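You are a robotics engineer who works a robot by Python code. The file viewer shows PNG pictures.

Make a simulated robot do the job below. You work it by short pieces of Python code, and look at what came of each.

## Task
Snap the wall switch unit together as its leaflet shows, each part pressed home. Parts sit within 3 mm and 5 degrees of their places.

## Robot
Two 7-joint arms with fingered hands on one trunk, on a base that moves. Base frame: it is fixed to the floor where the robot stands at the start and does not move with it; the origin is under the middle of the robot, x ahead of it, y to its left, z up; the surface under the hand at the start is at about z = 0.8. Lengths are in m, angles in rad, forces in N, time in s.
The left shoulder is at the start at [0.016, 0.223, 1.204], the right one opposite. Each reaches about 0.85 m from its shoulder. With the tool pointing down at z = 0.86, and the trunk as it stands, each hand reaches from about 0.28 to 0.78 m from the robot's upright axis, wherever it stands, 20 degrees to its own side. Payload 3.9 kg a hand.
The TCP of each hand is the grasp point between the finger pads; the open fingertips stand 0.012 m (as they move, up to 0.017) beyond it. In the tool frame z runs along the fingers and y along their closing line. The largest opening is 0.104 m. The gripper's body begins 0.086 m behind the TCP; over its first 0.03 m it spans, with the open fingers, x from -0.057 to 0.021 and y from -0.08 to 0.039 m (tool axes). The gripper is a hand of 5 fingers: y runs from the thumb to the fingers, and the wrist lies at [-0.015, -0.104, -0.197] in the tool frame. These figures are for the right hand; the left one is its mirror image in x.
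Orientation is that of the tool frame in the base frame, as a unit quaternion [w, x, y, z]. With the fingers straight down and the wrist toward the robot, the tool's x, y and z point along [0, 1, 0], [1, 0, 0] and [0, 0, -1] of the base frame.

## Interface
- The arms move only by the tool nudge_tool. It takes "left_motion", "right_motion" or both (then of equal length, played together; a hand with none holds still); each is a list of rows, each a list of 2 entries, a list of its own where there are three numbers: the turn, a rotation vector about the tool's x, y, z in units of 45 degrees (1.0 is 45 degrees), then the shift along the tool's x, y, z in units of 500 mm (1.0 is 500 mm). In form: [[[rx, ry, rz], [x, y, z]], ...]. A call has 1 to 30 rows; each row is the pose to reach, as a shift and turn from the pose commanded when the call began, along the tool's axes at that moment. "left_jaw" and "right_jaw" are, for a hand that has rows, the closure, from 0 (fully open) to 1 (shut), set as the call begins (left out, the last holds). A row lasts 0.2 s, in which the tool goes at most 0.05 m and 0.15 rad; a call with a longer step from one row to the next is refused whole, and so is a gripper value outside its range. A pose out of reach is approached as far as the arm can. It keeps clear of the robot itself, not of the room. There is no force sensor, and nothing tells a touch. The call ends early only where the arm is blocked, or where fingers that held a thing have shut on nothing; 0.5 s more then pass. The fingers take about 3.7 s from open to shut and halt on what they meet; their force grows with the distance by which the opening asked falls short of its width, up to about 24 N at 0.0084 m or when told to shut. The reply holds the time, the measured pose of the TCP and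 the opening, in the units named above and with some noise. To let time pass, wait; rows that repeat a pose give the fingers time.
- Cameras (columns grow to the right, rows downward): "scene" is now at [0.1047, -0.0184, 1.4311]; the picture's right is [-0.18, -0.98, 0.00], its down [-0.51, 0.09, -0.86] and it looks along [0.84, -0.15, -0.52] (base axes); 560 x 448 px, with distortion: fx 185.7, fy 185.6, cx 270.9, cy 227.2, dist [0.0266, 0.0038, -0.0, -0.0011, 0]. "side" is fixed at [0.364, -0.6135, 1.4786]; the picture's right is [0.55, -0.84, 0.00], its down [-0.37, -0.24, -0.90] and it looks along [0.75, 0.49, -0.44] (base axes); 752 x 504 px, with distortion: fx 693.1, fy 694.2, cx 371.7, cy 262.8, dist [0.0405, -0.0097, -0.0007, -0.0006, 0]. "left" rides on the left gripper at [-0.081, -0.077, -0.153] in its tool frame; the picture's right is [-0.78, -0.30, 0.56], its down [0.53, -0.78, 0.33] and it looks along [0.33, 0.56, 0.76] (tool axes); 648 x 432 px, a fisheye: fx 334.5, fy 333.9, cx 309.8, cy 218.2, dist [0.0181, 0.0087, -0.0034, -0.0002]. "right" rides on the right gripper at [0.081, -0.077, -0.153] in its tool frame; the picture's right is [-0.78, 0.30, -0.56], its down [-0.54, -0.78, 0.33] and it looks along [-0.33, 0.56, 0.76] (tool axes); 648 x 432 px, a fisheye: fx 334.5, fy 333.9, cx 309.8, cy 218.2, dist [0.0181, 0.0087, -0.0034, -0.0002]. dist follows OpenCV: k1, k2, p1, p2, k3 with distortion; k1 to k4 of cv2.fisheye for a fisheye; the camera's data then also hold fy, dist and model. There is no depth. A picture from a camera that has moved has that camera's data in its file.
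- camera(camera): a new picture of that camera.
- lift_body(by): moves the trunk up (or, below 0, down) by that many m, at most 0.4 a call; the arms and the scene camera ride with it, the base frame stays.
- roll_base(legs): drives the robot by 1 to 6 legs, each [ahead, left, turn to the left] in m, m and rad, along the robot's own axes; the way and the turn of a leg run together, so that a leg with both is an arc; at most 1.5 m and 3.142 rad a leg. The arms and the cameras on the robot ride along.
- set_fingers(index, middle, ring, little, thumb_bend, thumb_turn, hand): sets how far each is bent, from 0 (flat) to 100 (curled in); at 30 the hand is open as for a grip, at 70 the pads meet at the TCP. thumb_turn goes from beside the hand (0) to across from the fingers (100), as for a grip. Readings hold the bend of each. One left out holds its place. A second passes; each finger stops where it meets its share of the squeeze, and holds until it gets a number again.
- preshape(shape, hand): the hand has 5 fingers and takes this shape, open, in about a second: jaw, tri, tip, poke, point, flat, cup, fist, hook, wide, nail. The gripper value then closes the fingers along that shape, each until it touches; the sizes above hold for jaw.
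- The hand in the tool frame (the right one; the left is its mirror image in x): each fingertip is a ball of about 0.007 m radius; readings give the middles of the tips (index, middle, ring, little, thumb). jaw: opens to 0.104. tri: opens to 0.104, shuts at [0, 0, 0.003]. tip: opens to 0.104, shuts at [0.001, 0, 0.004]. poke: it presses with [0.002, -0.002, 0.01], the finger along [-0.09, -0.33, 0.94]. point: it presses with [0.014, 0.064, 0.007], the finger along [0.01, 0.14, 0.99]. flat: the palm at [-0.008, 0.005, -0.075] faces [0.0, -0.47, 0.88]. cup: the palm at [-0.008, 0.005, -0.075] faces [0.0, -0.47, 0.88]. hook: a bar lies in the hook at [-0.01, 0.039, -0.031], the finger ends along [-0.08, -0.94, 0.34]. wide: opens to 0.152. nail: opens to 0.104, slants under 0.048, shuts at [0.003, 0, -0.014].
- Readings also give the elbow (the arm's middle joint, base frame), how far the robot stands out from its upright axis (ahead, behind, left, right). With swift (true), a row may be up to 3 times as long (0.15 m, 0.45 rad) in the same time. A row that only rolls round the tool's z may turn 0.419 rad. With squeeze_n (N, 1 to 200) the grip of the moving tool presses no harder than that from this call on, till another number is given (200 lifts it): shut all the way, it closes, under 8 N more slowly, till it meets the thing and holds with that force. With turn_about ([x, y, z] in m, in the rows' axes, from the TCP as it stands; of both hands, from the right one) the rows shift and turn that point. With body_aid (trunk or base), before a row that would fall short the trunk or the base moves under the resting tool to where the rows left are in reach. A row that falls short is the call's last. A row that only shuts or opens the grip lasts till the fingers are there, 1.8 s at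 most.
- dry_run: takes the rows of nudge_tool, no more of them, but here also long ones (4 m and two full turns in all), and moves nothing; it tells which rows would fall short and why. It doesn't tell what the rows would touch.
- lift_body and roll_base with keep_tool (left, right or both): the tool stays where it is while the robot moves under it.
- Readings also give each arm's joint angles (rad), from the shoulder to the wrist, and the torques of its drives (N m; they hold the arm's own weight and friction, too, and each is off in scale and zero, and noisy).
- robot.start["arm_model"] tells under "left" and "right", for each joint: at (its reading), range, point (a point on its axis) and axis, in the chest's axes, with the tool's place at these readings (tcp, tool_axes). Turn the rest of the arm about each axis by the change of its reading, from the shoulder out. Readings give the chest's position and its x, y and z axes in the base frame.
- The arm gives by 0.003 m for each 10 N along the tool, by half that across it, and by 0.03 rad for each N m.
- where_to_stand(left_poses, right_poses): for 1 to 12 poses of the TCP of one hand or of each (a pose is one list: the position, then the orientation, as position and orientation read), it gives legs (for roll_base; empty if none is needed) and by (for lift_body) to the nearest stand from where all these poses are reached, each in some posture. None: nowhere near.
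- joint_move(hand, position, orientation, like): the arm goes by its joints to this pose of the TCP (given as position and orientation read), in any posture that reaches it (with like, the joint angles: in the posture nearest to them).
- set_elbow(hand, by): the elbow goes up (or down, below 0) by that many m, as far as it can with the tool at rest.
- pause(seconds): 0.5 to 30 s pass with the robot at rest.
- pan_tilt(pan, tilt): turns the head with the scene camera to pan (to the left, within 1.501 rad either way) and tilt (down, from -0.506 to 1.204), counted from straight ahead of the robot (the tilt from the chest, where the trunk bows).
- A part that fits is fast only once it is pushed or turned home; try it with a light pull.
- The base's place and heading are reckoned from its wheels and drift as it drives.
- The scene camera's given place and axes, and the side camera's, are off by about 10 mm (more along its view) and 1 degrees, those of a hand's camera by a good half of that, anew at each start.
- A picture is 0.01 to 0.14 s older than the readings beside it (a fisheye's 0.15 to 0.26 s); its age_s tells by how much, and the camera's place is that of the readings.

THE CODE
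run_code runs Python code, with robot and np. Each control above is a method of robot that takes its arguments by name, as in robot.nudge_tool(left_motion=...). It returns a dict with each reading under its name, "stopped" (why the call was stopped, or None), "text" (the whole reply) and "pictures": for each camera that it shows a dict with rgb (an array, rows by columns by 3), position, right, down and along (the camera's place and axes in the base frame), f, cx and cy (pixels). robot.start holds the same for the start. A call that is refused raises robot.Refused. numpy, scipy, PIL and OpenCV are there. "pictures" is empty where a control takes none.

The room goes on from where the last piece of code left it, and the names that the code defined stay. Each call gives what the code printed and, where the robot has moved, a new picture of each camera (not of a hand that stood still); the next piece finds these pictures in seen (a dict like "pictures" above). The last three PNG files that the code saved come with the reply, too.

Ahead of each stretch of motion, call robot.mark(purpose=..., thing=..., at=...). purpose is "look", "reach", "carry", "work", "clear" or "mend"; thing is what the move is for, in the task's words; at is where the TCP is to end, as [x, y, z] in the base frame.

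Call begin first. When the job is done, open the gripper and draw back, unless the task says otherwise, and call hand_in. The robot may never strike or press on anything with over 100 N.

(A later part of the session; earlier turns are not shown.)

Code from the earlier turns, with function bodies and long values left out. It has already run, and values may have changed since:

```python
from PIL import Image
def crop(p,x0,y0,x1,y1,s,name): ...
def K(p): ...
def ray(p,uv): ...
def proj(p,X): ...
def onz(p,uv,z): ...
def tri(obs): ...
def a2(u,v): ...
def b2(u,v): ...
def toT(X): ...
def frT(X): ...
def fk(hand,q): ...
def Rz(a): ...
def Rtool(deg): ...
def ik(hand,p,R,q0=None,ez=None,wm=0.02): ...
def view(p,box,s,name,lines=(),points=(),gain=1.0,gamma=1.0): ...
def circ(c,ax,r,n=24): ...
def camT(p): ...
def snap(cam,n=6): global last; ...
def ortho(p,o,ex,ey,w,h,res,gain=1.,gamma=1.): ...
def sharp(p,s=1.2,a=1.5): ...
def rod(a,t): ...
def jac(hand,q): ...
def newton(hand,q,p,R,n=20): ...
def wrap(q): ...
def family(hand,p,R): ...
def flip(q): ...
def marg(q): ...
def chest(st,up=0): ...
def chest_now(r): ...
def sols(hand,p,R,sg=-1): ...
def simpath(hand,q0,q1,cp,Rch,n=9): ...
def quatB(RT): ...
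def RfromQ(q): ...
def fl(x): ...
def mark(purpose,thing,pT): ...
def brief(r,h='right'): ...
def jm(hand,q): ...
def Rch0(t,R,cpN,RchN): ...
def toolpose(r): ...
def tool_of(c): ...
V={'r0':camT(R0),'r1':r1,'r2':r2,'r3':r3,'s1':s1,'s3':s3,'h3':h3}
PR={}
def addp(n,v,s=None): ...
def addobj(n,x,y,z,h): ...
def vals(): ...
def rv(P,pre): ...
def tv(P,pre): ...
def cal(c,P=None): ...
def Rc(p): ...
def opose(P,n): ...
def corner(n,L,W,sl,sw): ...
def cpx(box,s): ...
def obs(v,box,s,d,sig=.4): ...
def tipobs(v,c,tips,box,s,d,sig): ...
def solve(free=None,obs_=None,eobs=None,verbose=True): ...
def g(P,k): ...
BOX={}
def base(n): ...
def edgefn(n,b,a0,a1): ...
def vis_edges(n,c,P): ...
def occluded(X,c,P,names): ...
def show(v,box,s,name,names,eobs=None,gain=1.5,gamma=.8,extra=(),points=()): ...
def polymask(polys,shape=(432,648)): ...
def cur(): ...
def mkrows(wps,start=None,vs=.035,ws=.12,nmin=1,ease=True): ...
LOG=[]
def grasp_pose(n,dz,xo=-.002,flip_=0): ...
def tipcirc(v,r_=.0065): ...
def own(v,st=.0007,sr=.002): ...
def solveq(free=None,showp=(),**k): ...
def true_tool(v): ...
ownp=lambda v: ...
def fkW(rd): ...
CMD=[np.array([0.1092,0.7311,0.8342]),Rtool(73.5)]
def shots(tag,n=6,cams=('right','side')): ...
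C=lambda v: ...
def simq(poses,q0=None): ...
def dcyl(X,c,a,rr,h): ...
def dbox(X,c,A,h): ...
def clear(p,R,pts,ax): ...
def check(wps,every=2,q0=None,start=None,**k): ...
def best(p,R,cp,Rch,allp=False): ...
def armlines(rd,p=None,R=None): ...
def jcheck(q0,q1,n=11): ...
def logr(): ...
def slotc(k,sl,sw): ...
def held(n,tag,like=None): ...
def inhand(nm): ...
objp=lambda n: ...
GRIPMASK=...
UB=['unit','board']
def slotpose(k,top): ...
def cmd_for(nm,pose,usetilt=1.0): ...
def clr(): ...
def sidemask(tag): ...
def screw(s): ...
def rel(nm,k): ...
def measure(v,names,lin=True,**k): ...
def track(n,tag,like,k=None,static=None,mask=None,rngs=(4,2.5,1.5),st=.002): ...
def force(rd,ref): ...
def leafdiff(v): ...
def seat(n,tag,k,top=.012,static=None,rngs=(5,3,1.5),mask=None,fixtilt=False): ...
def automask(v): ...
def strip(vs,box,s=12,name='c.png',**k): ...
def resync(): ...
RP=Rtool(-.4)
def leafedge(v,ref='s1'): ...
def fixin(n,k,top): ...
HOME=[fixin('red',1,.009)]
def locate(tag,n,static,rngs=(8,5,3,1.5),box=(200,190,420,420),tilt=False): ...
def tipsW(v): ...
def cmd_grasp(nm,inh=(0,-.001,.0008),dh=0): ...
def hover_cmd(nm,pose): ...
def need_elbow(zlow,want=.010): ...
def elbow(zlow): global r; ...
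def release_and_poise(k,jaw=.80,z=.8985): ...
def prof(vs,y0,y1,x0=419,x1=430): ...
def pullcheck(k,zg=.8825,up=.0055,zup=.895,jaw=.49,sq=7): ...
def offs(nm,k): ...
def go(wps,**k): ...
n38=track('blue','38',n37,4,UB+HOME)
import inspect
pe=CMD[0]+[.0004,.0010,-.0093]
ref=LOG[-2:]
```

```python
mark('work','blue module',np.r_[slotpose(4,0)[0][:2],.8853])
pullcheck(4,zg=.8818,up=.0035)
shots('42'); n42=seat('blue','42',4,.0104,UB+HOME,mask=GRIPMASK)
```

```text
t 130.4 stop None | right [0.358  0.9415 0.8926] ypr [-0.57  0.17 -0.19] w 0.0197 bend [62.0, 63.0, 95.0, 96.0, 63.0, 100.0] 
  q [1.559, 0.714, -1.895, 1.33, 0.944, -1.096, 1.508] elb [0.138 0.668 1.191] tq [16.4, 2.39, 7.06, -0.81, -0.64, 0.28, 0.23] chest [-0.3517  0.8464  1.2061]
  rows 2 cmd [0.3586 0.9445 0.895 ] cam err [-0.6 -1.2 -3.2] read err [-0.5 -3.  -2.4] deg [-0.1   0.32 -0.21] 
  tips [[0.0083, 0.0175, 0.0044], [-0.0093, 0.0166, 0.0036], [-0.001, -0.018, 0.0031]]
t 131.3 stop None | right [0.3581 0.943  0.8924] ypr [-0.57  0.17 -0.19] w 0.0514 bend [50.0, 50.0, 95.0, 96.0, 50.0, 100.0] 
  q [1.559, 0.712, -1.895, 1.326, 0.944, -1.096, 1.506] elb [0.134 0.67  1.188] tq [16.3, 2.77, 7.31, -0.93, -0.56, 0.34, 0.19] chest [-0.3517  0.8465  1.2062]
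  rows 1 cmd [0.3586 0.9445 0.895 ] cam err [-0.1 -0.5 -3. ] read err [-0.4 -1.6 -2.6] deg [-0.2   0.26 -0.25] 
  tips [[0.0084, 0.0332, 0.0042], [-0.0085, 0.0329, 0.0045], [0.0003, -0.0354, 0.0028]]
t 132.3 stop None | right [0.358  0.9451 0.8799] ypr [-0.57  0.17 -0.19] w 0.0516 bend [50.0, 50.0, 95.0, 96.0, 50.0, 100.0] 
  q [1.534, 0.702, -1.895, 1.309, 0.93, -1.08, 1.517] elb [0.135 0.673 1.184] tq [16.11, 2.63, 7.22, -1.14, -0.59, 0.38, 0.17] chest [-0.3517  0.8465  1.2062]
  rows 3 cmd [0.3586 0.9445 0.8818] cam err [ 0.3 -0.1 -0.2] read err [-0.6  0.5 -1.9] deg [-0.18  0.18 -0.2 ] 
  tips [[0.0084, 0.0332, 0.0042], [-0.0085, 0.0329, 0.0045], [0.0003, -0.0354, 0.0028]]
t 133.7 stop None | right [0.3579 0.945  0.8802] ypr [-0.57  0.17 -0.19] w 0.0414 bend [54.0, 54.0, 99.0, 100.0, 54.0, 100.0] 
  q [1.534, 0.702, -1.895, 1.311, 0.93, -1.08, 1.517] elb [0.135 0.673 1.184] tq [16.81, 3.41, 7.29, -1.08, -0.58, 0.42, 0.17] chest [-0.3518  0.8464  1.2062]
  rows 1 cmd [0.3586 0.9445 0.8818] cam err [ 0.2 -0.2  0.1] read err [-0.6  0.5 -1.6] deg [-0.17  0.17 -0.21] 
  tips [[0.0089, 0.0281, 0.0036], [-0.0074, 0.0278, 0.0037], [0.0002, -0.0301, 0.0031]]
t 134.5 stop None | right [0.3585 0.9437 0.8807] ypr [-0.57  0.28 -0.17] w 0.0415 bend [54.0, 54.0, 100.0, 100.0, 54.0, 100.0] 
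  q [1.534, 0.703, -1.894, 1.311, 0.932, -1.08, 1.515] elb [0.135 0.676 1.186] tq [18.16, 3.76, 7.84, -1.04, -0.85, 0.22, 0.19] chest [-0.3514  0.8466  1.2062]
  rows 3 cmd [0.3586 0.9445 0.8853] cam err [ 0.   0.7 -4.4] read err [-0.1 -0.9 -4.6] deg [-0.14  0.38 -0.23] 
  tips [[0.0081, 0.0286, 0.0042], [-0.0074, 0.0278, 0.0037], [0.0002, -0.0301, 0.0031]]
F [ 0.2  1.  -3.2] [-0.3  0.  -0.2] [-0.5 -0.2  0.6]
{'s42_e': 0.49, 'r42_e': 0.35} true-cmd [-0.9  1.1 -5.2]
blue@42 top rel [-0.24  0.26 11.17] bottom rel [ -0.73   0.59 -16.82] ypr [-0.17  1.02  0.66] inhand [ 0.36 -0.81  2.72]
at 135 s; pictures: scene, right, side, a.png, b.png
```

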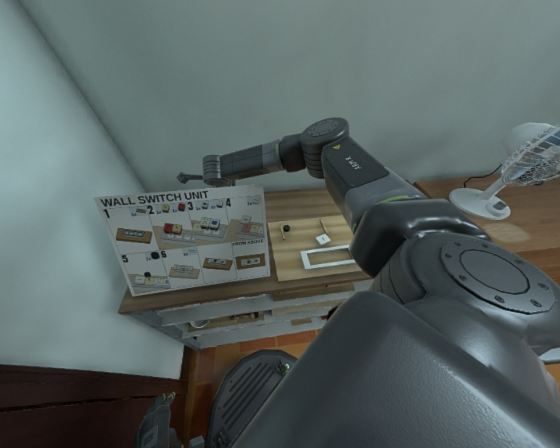

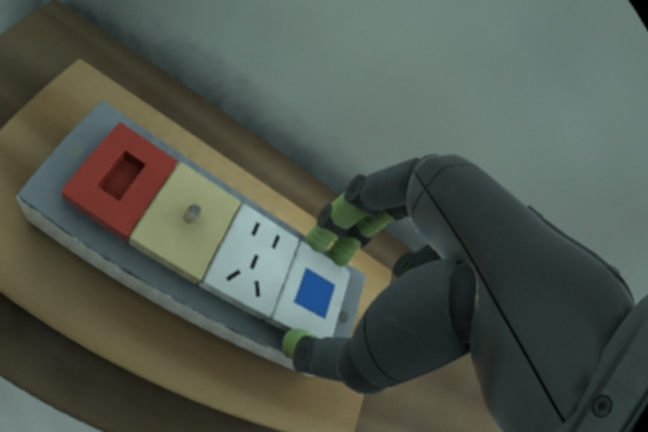

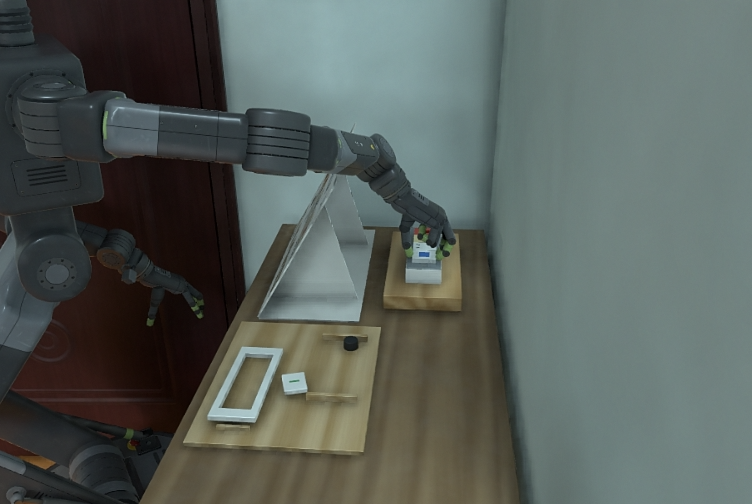

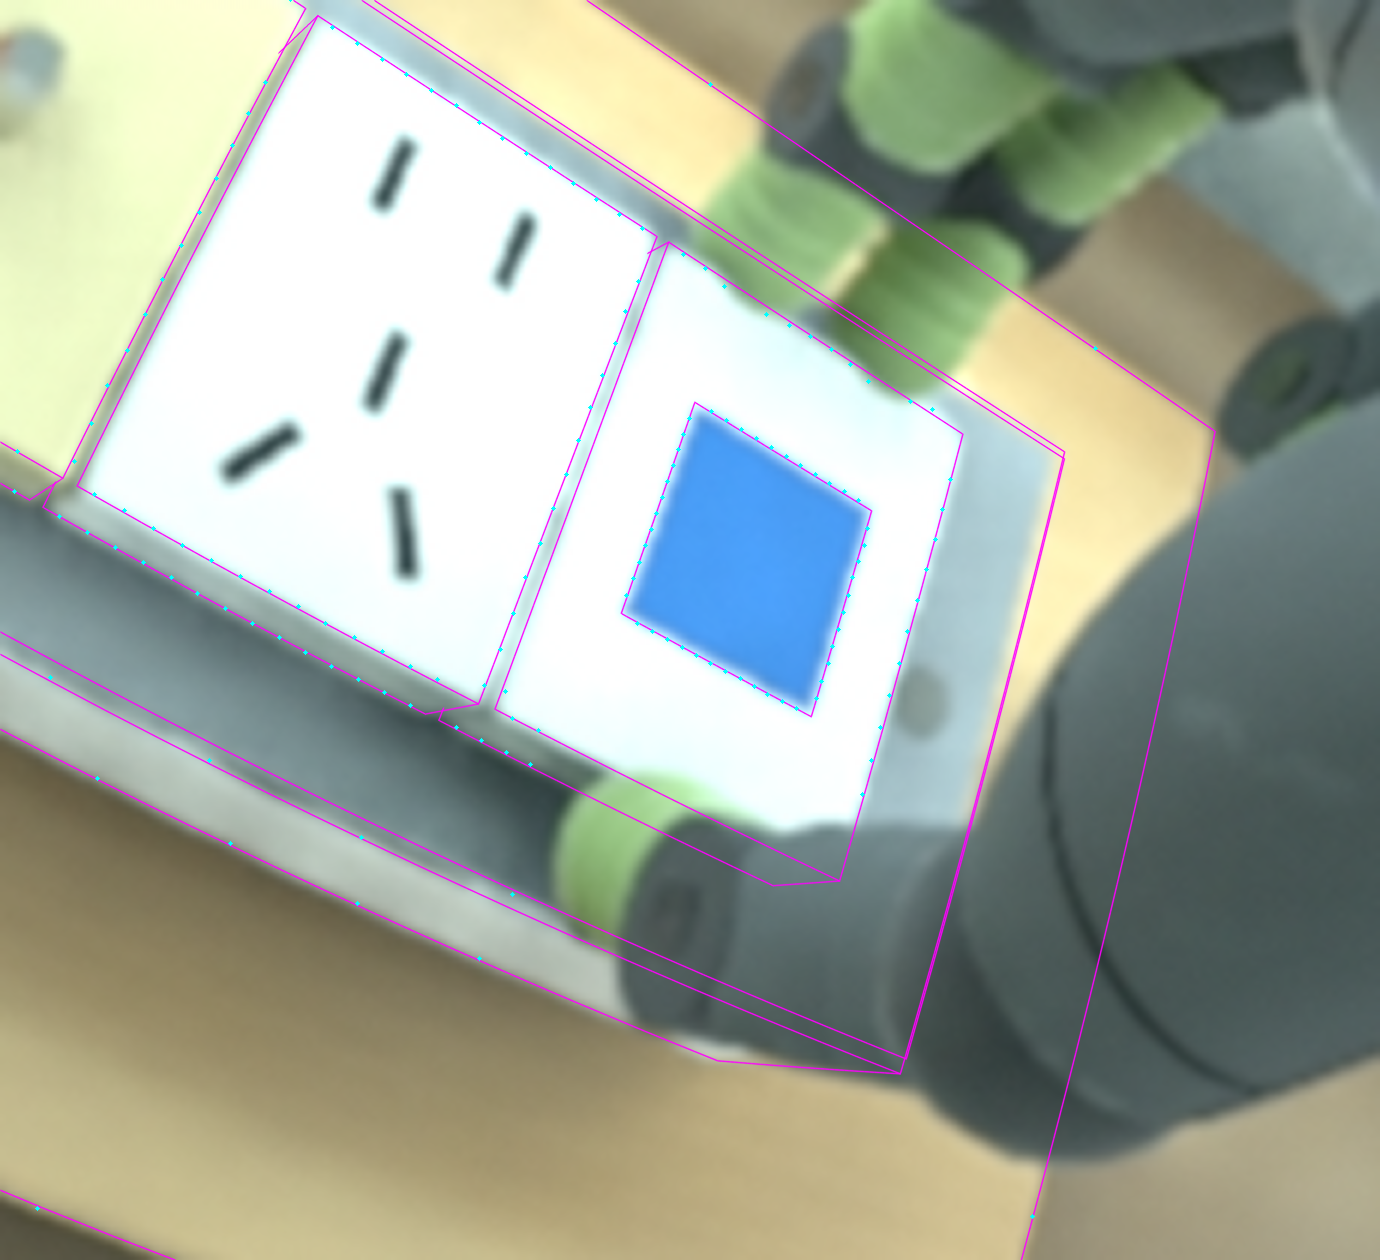

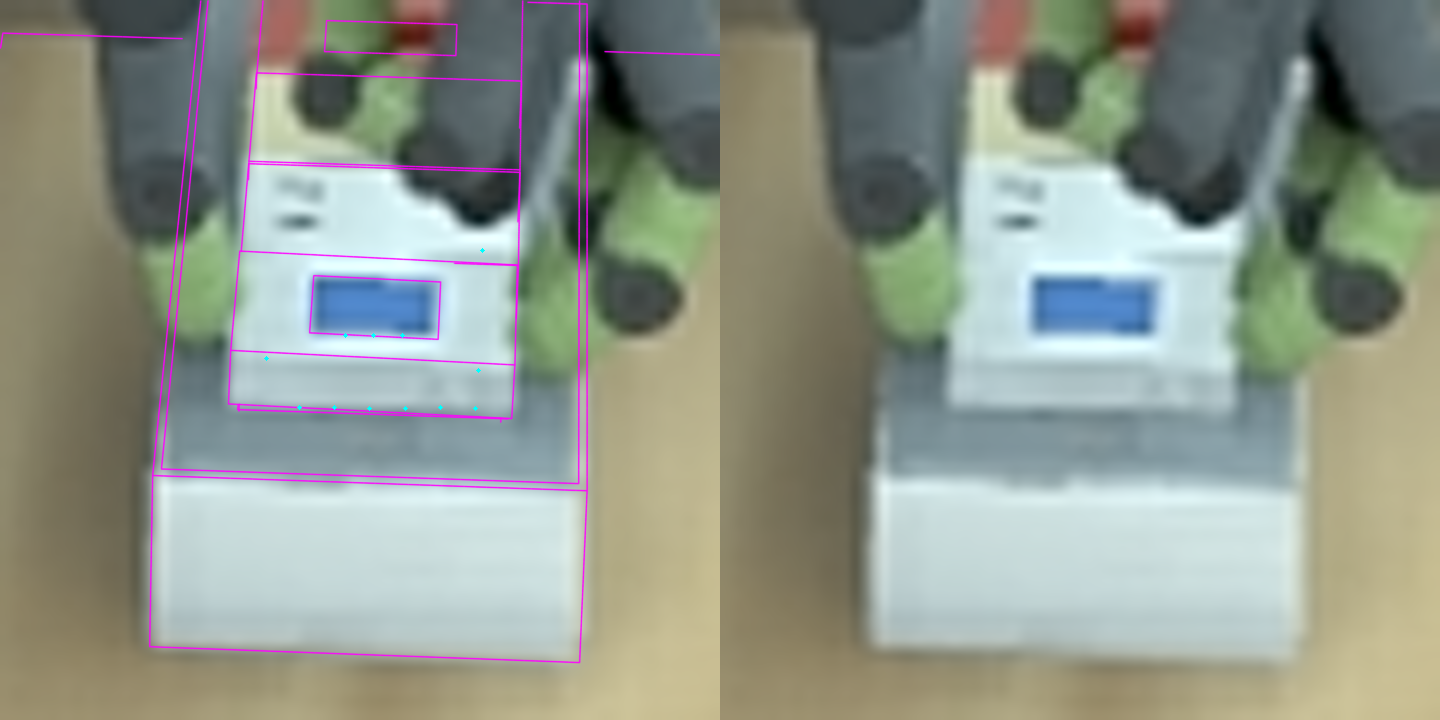

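```python
HOME.append(fixin('blue',4,.0110))
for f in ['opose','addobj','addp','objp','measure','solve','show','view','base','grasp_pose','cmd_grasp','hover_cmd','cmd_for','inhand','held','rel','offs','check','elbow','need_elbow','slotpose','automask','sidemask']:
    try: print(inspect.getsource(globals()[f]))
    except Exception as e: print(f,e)
print(type(BOX)); 
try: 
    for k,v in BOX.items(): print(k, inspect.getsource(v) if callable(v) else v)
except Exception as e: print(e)
print({k:v for k,v in PR.items() if k.startswith('rock') or k.startswith('R') or k.startswith('fr') or k.startswith('F')})
```

```text
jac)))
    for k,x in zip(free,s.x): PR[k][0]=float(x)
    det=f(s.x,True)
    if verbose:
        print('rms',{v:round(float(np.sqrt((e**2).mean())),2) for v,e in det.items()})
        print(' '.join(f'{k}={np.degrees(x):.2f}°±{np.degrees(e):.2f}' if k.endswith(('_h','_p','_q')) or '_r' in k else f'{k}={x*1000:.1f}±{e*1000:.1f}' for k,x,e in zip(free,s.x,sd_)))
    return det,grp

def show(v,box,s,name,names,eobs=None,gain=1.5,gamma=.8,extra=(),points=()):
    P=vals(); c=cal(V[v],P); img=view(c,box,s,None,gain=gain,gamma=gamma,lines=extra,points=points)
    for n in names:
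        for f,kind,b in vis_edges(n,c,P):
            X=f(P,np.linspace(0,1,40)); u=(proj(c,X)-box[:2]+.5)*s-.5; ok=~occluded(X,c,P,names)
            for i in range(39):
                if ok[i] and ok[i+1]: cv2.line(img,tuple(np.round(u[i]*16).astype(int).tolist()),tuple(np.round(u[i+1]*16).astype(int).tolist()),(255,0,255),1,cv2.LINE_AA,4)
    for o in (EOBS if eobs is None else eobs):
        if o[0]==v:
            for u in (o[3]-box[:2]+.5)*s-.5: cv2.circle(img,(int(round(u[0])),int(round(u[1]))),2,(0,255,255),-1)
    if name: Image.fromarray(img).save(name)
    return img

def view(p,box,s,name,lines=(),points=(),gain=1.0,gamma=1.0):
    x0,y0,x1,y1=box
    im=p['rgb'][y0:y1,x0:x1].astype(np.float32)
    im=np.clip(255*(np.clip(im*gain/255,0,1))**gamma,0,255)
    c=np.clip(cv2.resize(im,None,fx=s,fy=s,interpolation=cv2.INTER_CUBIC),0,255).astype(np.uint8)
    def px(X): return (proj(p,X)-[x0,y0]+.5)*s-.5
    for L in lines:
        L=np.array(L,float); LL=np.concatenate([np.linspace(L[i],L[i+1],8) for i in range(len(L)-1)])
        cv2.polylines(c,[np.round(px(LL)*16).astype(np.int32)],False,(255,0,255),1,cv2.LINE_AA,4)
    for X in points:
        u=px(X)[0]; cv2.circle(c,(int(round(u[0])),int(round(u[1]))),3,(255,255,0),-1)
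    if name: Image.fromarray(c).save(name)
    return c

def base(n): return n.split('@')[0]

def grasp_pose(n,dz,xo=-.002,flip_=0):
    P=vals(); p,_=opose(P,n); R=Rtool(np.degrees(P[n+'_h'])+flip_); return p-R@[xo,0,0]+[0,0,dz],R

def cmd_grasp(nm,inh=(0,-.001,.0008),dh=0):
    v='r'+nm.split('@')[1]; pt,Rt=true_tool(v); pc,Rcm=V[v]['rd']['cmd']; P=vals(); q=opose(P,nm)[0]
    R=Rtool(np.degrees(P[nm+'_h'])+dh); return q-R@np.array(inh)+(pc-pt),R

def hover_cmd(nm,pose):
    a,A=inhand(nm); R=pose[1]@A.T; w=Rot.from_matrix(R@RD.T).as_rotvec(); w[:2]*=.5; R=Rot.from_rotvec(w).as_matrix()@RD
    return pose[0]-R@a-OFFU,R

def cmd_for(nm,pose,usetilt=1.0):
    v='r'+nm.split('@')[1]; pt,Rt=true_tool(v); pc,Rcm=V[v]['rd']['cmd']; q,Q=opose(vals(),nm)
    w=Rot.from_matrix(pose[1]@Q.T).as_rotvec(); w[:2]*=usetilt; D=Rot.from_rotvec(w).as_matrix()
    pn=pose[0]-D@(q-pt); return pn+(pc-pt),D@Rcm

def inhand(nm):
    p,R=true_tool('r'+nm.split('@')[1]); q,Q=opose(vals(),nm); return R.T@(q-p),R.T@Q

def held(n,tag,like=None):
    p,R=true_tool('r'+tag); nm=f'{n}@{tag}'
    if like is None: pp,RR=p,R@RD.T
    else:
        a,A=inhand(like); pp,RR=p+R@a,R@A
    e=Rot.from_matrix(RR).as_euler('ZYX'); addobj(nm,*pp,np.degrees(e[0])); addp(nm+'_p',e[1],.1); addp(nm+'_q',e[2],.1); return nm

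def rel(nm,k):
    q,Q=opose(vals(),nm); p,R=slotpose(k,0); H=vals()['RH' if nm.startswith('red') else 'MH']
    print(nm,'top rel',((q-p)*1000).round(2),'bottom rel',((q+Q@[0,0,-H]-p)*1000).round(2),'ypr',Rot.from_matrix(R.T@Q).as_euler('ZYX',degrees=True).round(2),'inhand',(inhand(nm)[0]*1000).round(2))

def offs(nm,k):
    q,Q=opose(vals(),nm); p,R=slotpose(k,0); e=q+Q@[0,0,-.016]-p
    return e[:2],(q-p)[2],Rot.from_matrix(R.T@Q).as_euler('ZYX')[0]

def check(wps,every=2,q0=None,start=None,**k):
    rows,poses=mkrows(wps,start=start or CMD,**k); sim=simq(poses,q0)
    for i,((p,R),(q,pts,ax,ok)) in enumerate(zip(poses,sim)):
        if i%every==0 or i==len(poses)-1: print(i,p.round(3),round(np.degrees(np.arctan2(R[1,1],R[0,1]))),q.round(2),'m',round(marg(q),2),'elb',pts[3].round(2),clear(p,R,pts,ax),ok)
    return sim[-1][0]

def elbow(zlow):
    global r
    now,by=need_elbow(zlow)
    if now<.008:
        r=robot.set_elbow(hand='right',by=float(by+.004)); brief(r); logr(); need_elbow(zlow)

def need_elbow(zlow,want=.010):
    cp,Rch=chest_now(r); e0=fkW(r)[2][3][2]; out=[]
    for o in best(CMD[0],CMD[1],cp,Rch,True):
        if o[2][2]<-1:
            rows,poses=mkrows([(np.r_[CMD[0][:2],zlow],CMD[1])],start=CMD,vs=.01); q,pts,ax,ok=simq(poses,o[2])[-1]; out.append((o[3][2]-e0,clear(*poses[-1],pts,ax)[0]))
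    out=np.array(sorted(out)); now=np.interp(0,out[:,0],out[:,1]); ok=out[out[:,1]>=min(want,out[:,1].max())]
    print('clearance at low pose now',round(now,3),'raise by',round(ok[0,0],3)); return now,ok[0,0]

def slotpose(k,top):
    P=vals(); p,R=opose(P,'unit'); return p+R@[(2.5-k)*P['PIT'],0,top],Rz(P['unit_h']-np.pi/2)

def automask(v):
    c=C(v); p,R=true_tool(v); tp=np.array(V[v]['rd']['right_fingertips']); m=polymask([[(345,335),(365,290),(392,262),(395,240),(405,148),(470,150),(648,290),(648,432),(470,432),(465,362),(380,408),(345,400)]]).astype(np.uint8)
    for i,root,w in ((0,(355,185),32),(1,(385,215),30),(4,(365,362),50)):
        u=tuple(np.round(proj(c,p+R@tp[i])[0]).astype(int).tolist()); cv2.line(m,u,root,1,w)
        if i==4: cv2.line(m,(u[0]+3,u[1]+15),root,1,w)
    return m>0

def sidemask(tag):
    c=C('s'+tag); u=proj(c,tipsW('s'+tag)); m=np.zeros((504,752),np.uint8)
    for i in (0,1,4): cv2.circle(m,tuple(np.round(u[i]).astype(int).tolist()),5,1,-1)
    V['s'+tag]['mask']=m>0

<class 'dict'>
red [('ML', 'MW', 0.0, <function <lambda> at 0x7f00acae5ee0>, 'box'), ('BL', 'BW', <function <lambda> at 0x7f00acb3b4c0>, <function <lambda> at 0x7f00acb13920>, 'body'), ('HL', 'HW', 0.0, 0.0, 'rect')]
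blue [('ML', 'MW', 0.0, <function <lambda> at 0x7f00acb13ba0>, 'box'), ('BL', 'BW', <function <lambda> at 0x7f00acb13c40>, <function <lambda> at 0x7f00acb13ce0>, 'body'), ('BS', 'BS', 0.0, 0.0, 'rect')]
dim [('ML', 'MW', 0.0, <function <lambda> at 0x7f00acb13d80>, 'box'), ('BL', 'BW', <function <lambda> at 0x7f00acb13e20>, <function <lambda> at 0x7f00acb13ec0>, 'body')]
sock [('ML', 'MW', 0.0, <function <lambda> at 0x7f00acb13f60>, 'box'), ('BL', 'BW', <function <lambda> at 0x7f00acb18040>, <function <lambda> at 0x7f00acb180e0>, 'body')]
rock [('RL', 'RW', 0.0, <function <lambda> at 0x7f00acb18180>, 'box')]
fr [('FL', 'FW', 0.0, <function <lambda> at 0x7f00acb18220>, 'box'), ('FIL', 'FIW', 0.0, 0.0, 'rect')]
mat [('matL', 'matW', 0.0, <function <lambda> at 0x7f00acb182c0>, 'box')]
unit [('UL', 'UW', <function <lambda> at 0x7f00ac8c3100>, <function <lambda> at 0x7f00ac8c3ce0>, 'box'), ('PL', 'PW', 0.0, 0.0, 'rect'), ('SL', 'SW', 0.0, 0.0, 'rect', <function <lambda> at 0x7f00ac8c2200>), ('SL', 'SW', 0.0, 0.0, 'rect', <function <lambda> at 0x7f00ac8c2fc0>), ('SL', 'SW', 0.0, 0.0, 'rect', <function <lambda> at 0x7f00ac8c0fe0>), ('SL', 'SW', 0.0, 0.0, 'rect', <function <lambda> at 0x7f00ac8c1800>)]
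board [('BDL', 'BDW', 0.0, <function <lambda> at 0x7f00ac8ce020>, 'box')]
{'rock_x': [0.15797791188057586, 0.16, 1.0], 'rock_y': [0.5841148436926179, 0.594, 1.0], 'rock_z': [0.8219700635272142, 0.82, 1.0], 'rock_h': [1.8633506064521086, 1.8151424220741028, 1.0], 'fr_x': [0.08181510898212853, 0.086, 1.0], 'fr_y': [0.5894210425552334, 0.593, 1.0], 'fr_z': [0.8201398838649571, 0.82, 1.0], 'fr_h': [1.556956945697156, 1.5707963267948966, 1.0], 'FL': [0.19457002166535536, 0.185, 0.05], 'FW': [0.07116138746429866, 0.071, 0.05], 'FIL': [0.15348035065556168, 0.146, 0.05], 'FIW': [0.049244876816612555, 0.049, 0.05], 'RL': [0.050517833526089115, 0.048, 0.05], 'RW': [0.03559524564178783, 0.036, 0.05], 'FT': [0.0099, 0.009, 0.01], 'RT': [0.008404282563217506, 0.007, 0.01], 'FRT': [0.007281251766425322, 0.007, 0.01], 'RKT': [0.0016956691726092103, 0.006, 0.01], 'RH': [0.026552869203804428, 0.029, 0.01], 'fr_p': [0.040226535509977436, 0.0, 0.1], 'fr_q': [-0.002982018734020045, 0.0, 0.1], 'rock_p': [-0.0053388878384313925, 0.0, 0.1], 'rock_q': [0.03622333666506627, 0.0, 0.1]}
at 135 s; pictures: none, as the robot has not moved
```

```python
print(list(V.keys()))
for v in V:
    try:
        u=proj(C(v),np.array([[.158,.587,.822],[.232,.72,.82],[.082,.59,.82]]))
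        if v[0]=='r': print(v,u.round().tolist())
    except Exception as e: print(v,e)
```

```text
['r0', 'r1', 'r2', 'r3', 's1', 's3', 'h3', 'r4', 's4', 'h4', 'r5', 's5', 'r6', 's6', 'r7', 's7', 'r8', 's8', 'h8', 'r9', 's9', 'r10', 's10', 'r11', 's11', 'r12', 's12', 'r13', 's13', 'r14', 's14', 'r15', 's15', 'r16', 's16', 'r17', 's17', 'r18', 's18', 'r19', 's19', 'r20', 's20', 'r21', 's21', 'r22', 's22', 'r23', 's23', 'r24', 's24', 'r25', 's25', 'r26', 's26', 'r27', 's27', 'r28', 's28', 'r29', 's29', 'r30', 's30', 'r31', 's31', 'r32', 's32', 'r33', 's33', 'r34', 's34', 'r35', 's35', 'r36', 's36', 'r37', 's37', 'r38', 's38', 'r39', 's39', 'r40', 's40', 'r41', 's41', 'r42', 's42']
r0 [[245.0, 31.0], [273.0, 8.0], [209.0, 20.0]]
r1 [[354.0, 443.0], [358.0, 345.0], [314.0, 469.0]]
r2 [[400.0, 324.0], [438.0, 252.0], [352.0, 302.0]]
r3 [[268.0, 449.0], [341.0, 316.0], [181.0, 443.0]]
r4 [[325.0, 504.0], [402.0, 333.0], [218.0, 513.0]]
r5 [[359.0, 528.0], [435.0, 332.0], [239.0, 548.0]]
r6 [[358.0, 525.0], [434.0, 330.0], [239.0, 544.0]]
r7 [[400.0, 572.0], [334.0, 519.0], [378.0, 621.0]]
r8 [[501.0, 542.0], [469.0, 502.0], [485.0, 586.0]]
r9 [[501.0, 544.0], [470.0, 503.0], [485.0, 588.0]]
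r10 [[507.0, 546.0], [477.0, 506.0], [491.0, 591.0]]
r11 [[514.0, 544.0], [484.0, 504.0], [497.0, 589.0]]
r12 [[503.0, 542.0], [472.0, 501.0], [488.0, 586.0]]
r13 [[510.0, 543.0], [479.0, 503.0], [494.0, 588.0]]
r14 [[510.0, 545.0], [479.0, 505.0], [494.0, 590.0]]
r15 [[512.0, 546.0], [482.0, 506.0], [496.0, 591.0]]
r16 [[511.0, 544.0], [482.0, 504.0], [496.0, 589.0]]
r17 [[252.0, 402.0], [156.0, 164.0], [177.0, 508.0]]
r18 [[275.0, 419.0], [165.0, 153.0], [193.0, 537.0]]
r19 [[490.0, 545.0], [453.0, 503.0], [473.0, 591.0]]
r20 [[496.0, 543.0], [460.0, 501.0], [480.0, 589.0]]
r21 [[503.0, 544.0], [469.0, 502.0], [487.0, 591.0]]
r22 [[492.0, 545.0], [456.0, 502.0], [475.0, 591.0]]
r23 [[499.0, 546.0], [463.0, 503.0], [482.0, 593.0]]
r24 [[498.0, 546.0], [462.0, 504.0], [481.0, 593.0]]
r25 [[494.0, 547.0], [458.0, 505.0], [477.0, 594.0]]
r26 [[271.0, 184.0], [346.0, 97.0], [166.0, 146.0]]
r27 [[288.0, 166.0], [361.0, 83.0], [176.0, 123.0]]
r28 [[288.0, 164.0], [362.0, 81.0], [176.0, 120.0]]
r29 [[474.0, 553.0], [431.0, 506.0], [455.0, 602.0]]
r30 [[482.0, 551.0], [440.0, 505.0], [463.0, 600.0]]
r31 [[479.0, 549.0], [437.0, 503.0], [461.0, 598.0]]
r32 [[489.0, 552.0], [447.0, 506.0], [470.0, 601.0]]
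r33 [[491.0, 552.0], [451.0, 507.0], [472.0, 602.0]]
r34 [[138.0, 457.0], [345.0, 347.0], [26.0, 355.0]]
r35 [[149.0, 483.0], [378.0, 350.0], [13.0, 360.0]]
r36 [[145.0, 480.0], [376.0, 349.0], [10.0, 357.0]]
r37 [[460.0, 554.0], [411.0, 505.0], [441.0, 604.0]]
r38 [[469.0, 556.0], [420.0, 506.0], [449.0, 607.0]]
r39 [[476.0, 557.0], [428.0, 508.0], [455.0, 609.0]]
r40 [[464.0, 553.0], [415.0, 503.0], [444.0, 604.0]]
r41 [[473.0, 556.0], [424.0, 507.0], [453.0, 607.0]]
r42 [[475.0, 557.0], [428.0, 508.0], [455.0, 609.0]]
at 135 s; pictures: none, as the robot has not moved
```

```python
view(V['r26'],(0,0,648,432),2,'a.png',gain=1.6,gamma=.8)
view(V['r27'],(210,110,370,240),8,'b.png',gain=1.5,gamma=.8)
view(V['s42'],(180,310,400,460),6,'c.png',gain=1.1,gamma=.9)
```

```text
at 135 s; pictures: a.png, b.png, c.png
```

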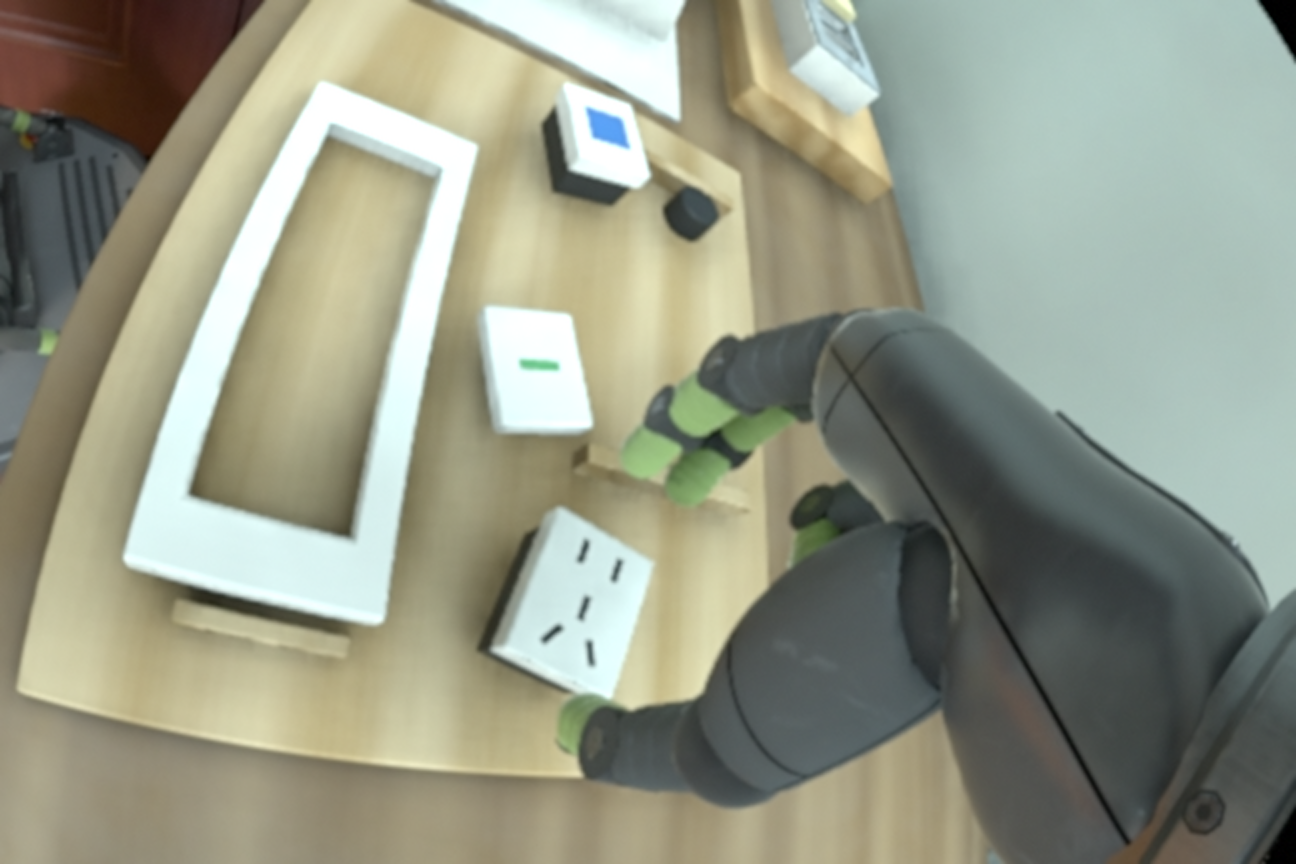

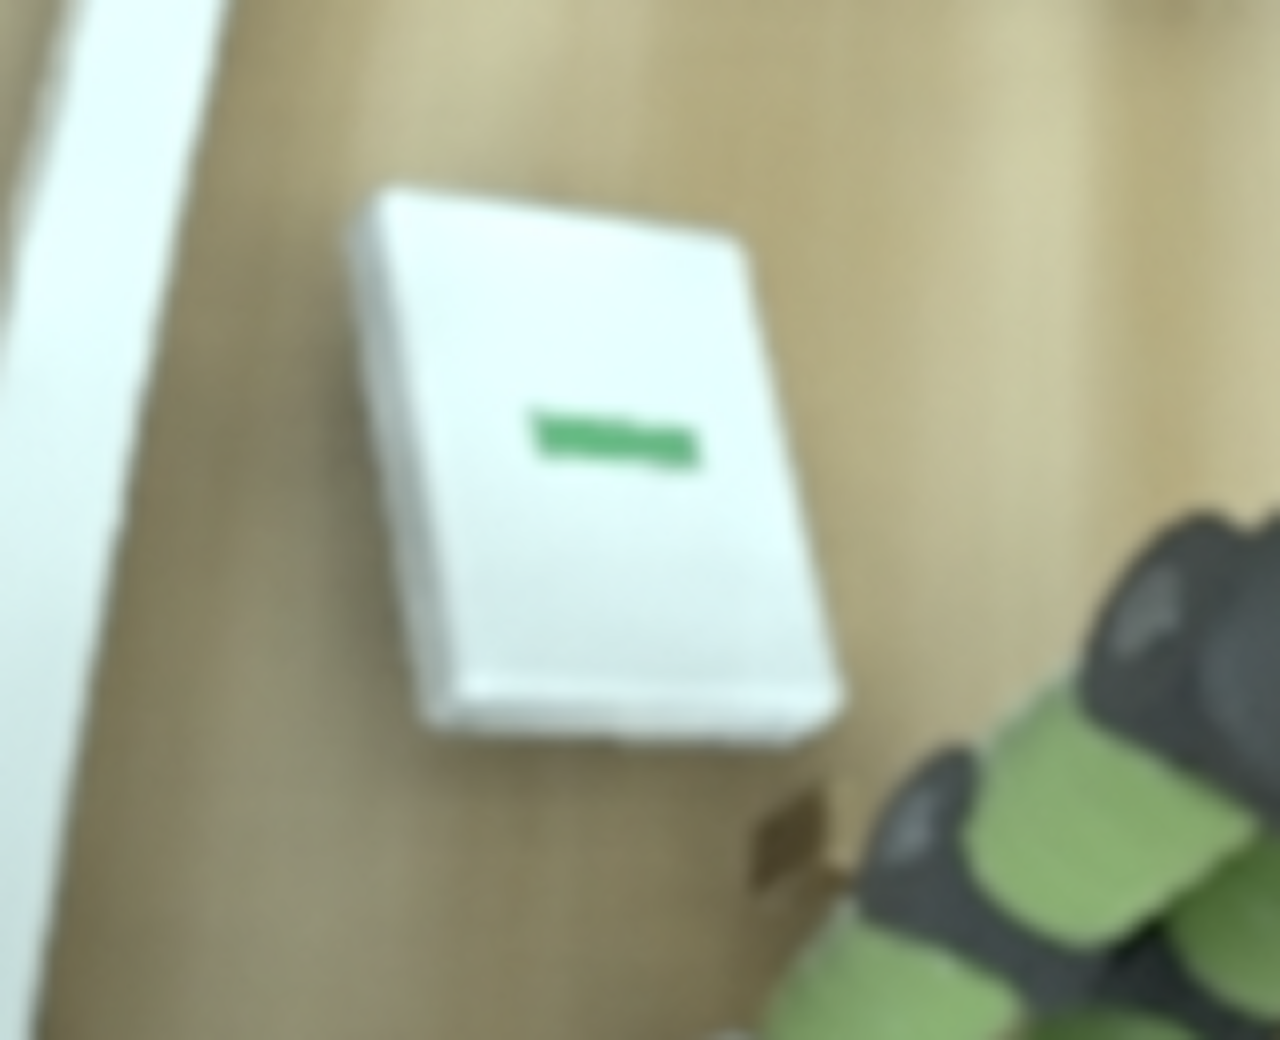

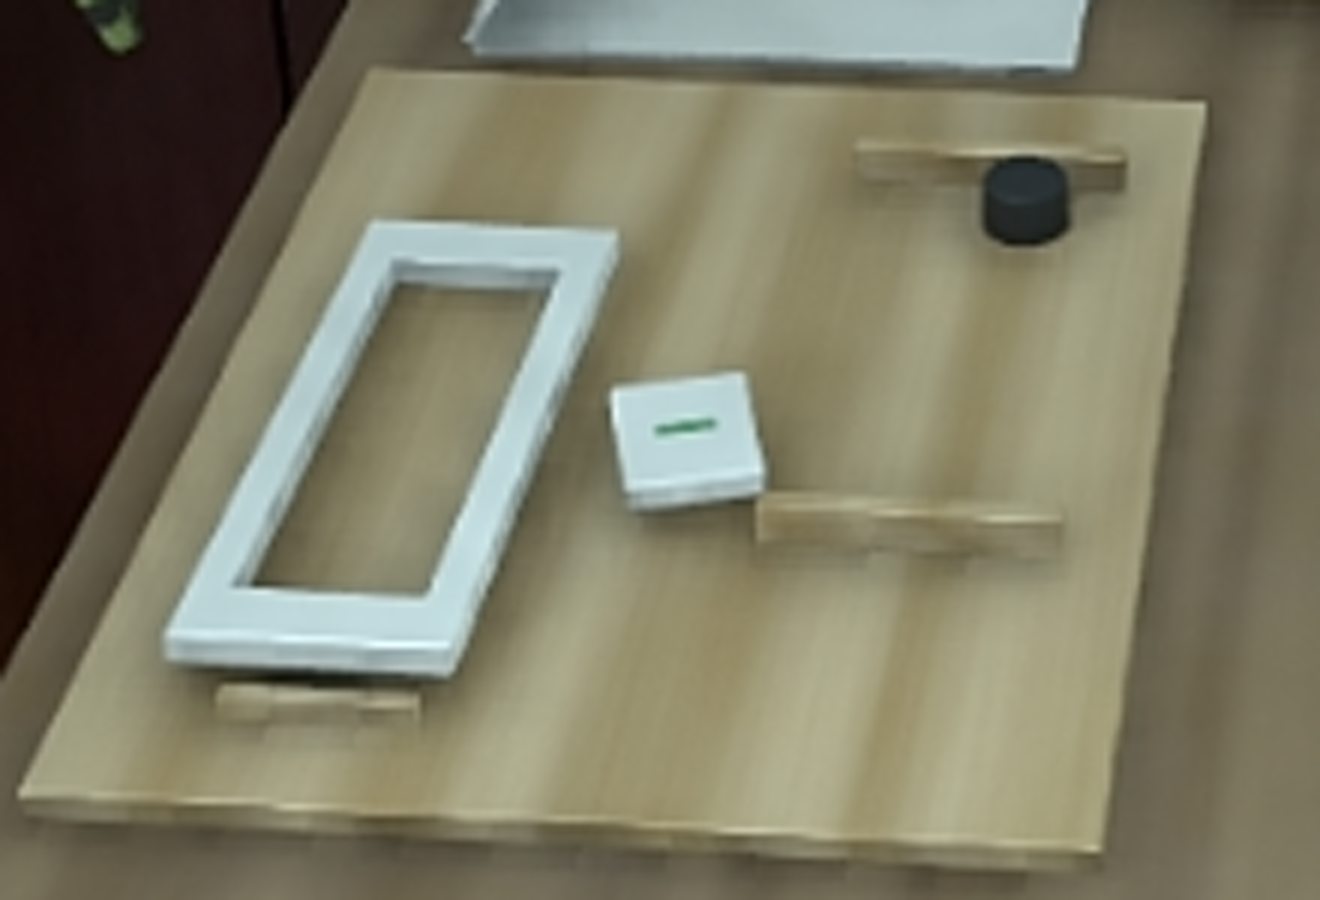

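```python
addobj('rock',.158,.587,.822,106); addp('rock_p',0,.01); addp('rock_q',0,.01); addp('RL',.046,.002); addp('RW',.0356,.002); addp('RKT',.005,.002)
addp('GL',.003,.002); addp('GW',.016,.003)
BOX['rock']=BOX['rock'][:1]+[('GL','GW',0.0,0.0,'rect')]
vs_=['r17','r18','r26','r27','r28','s42']
for rng in (3,2,1.5):
    E=sum([measure(v,['rock'],rng=rng) for v in vs_],[])+sum([measure(v,['mat','fr'],rng=rng) for v in vs_[:-1]],[])
    det,_=solve(objp('rock')+['RL','RW','RKT','GL','GW']+sum([ownp(v) for v in vs_[:-1]],[]),[],E,verbose=False)
print({a:round(float(np.sqrt((e**2).mean())),2) for a,e in det.items()})
P=vals(); print({k:round(P[k],4) for k in objp('rock')+['RL','RW','RKT','GL','GW']},np.degrees(P['rock_h']), P['mat_z'])
ims=[]
for v in ['r17','r26','r27','s42']:
    u=proj(C(v),opose(P,'rock')[0])[0].astype(int); h=50 if v[0]=='r' else 25
    u[1]=min(u[1],432-h) if v[0]=='r' else u[1]
    ims.append(show(v,(u[0]-h,u[1]-h,u[0]+h,u[1]+h),300//h,None,['rock','fr'],eobs=E,gain=1.2))
Image.fromarray(np.vstack([np.hstack(ims[:2]),np.hstack(ims[2:])])).save('a.png')
```

```text
{'r17_e': 0.22, 'r18_e': 0.36, 'r27_e': 0.33, 'r28_e': 0.37, 'r26_e': 0.37, 's42_e': 0.4}
{'rock_x': 0.1575, 'rock_y': 0.5861, 'rock_z': 0.8233, 'rock_h': 1.8576, 'rock_p': 0.0043, 'rock_q': -0.0062, 'RL': 0.0468, 'RW': 0.0358, 'RKT': 0.0019, 'GL': 0.003, 'GW': 0.016} 106.43449509497607 0.8074053242543368
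at 135 s; pictures: a.png
```

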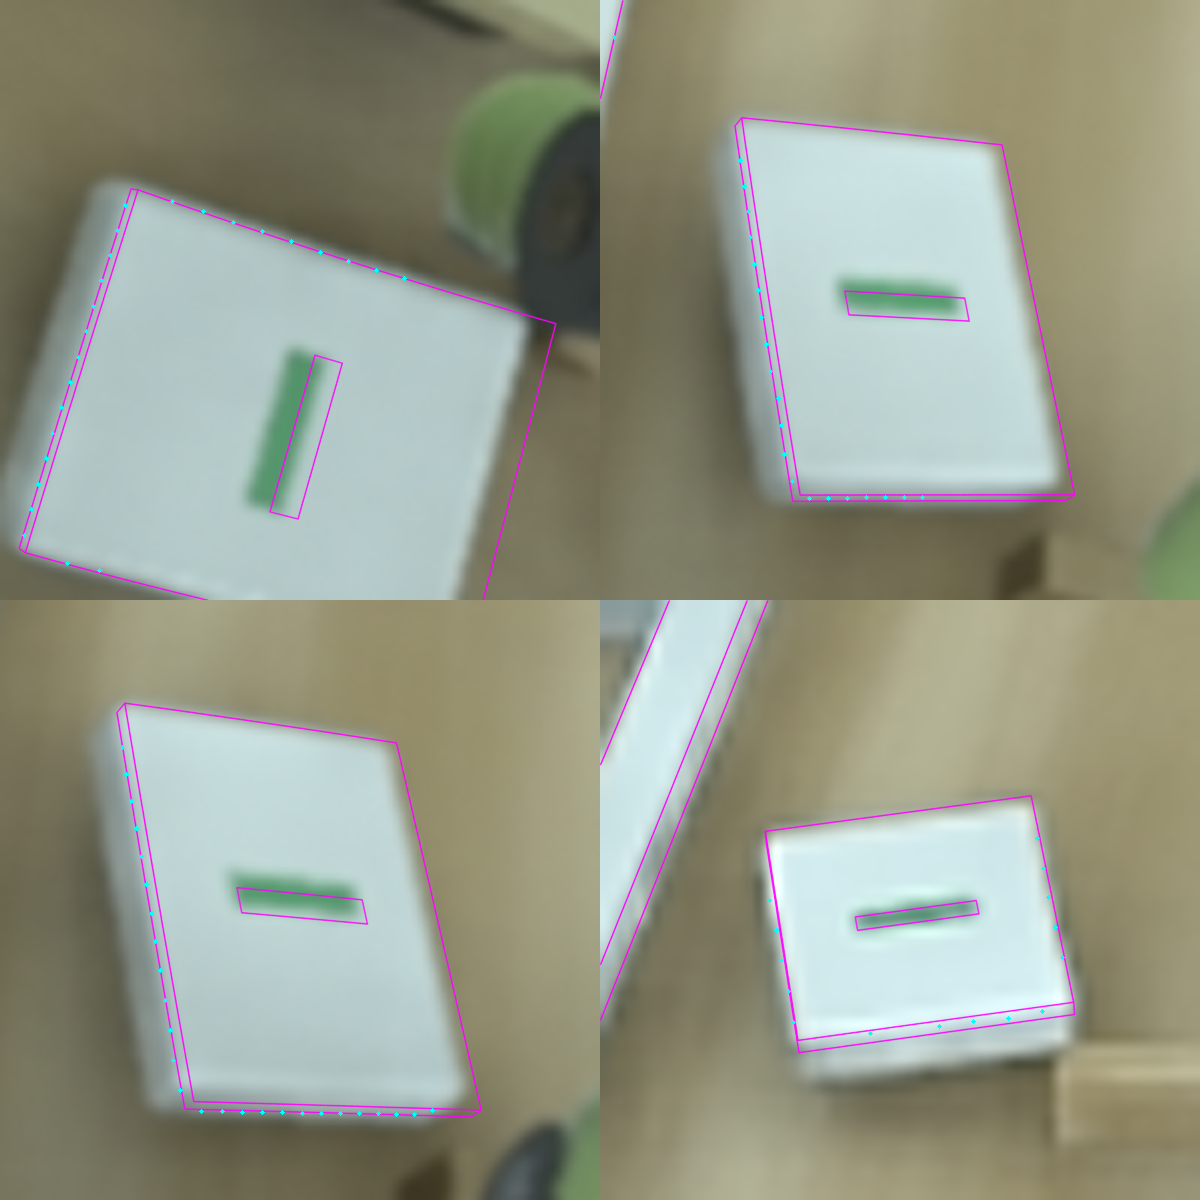

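```python
def org(v):
    u=proj(C(v),opose(P,'rock')[0])[0].astype(int); h=50 if v[0]=='r' else 25
    u[1]=min(u[1],432-h) if v[0]=='r' else u[1]; return u-h,300//h
cl={'r17':((0,0),[(135,188),(530,322),(22,552)],[(100,178)],(283,430)),
'r26':((600,0),[(745,120),(997,147),(1063,477),(795,468)],[(717,150),(765,500),(1025,505)],(897,296)),
'r27':((0,600),[(122,703),(390,743),(466,1085),(177,1078)],[(92,737),(148,1110),(428,1122)],(293,894)),
's42':((600,600),[(768,833),(1030,800),(1072,998),(800,1035)],[(802,1082),(1070,1048)],(917,913))}
def cf(sx,sy,b): 
    def f(P):
        p,R=opose(P,'rock'); return p+R@[sx*P['RL']/2,sy*P['RW']/2,-b*P['RKT']]
    return f
O=[]; P['RKT']=.006
for v,(o,tp,bt,gc) in cl.items():
    u0,s=org(v); cv=lambda q:(np.array(q)-o+.5)/s-.5+u0
    for b,L in ((0,tp),(1,bt)):
        for q in L:
            fs=[cf(sx,sy,b) for sx in(1,-1) for sy in (1,-1)]; f=min(fs,key=lambda f:np.linalg.norm(proj(C(v),f(P))[0]-cv(q))); O.append((v,f,cv(q),.5))
    O.append((v,cf(0,0,0),cv(gc),.2))
E=sum([measure(v,['mat','fr'],rng=2) for v in vs_[:-1]],[])
addp('RKT',.006,.003)
det,_=solve(objp('rock')+['RL','RW','RKT']+sum([ownp(v) for v in vs_[:-1]],[]),O,E,verbose=False)
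print({a:round(float(np.sqrt((e**2).mean())),2) for a,e in det.items()})
P=vals(); print({k:round(P[k],4) for k in objp('rock')+['RL','RW','RKT','GL','GW']},np.degrees(P['rock_h']), P['mat_z'])
for rng in (2,1.5):
    E=sum([measure(v,['rock'],rng=rng) for v in vs_],[])+sum([measure(v,['mat','fr'],rng=rng) for v in vs_[:-1]],[])
    det,_=solve(objp('rock')+['RL','RW','RKT','GL','GW']+sum([ownp(v) for v in vs_[:-1]],[]),O,E,verbose=False)
print({a:round(float(np.sqrt((e**2).mean())),2) for a,e in det.items()})
P=vals(); print({k:round(P[k],4) for k in objp('rock')+['RL','RW','RKT','GL','GW']},np.degrees(P['rock_h']), P['mat_z'])
ims=[]
for v in ['r17','r26','r27','s42']:
    u0,s=org(v); ims.append(show(v,(*u0,*(u0+600//s)),s,None,['rock','fr'],eobs=E,gain=1.2))
Image.fromarray(np.vstack([np.hstack(ims[:2]),np.hstack(ims[2:])])).save('a.png')
```

```text
{'r17': 0.81, 'r17_e': 0.24, 'r27': 0.44, 'r27_e': 0.41, 'r18_e': 0.52, 'r28_e': 0.45, 'r26': 0.51, 'r26_e': 0.38, 's42': 0.14}
{'rock_x': 0.1571, 'rock_y': 0.5879, 'rock_z': 0.822, 'rock_h': 1.8481, 'rock_p': 0.0008, 'rock_q': -0.0068, 'RL': 0.0445, 'RW': 0.0353, 'RKT': 0.008, 'GL': 0.003, 'GW': 0.016} 105.88626339392653 0.8074053242543368
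{'r17': 0.96, 'r17_e': 0.44, 'r27': 0.55, 'r27_e': 0.4, 'r18_e': 0.45, 'r28_e': 0.4, 'r26': 0.67, 'r26_e': 0.41, 's42': 0.18, 's42_e': 0.34}
{'rock_x': 0.157, 'rock_y': 0.5879, 'rock_z': 0.8215, 'rock_h': 1.8537, 'rock_p': 0.006, 'rock_q': 0.0021, 'RL': 0.0448, 'RW': 0.0353, 'RKT': 0.0074, 'GL': 0.0043, 'GW': 0.0157} 106.21082044538409 0.8074053242543368
at 135 s; pictures: a.png
```

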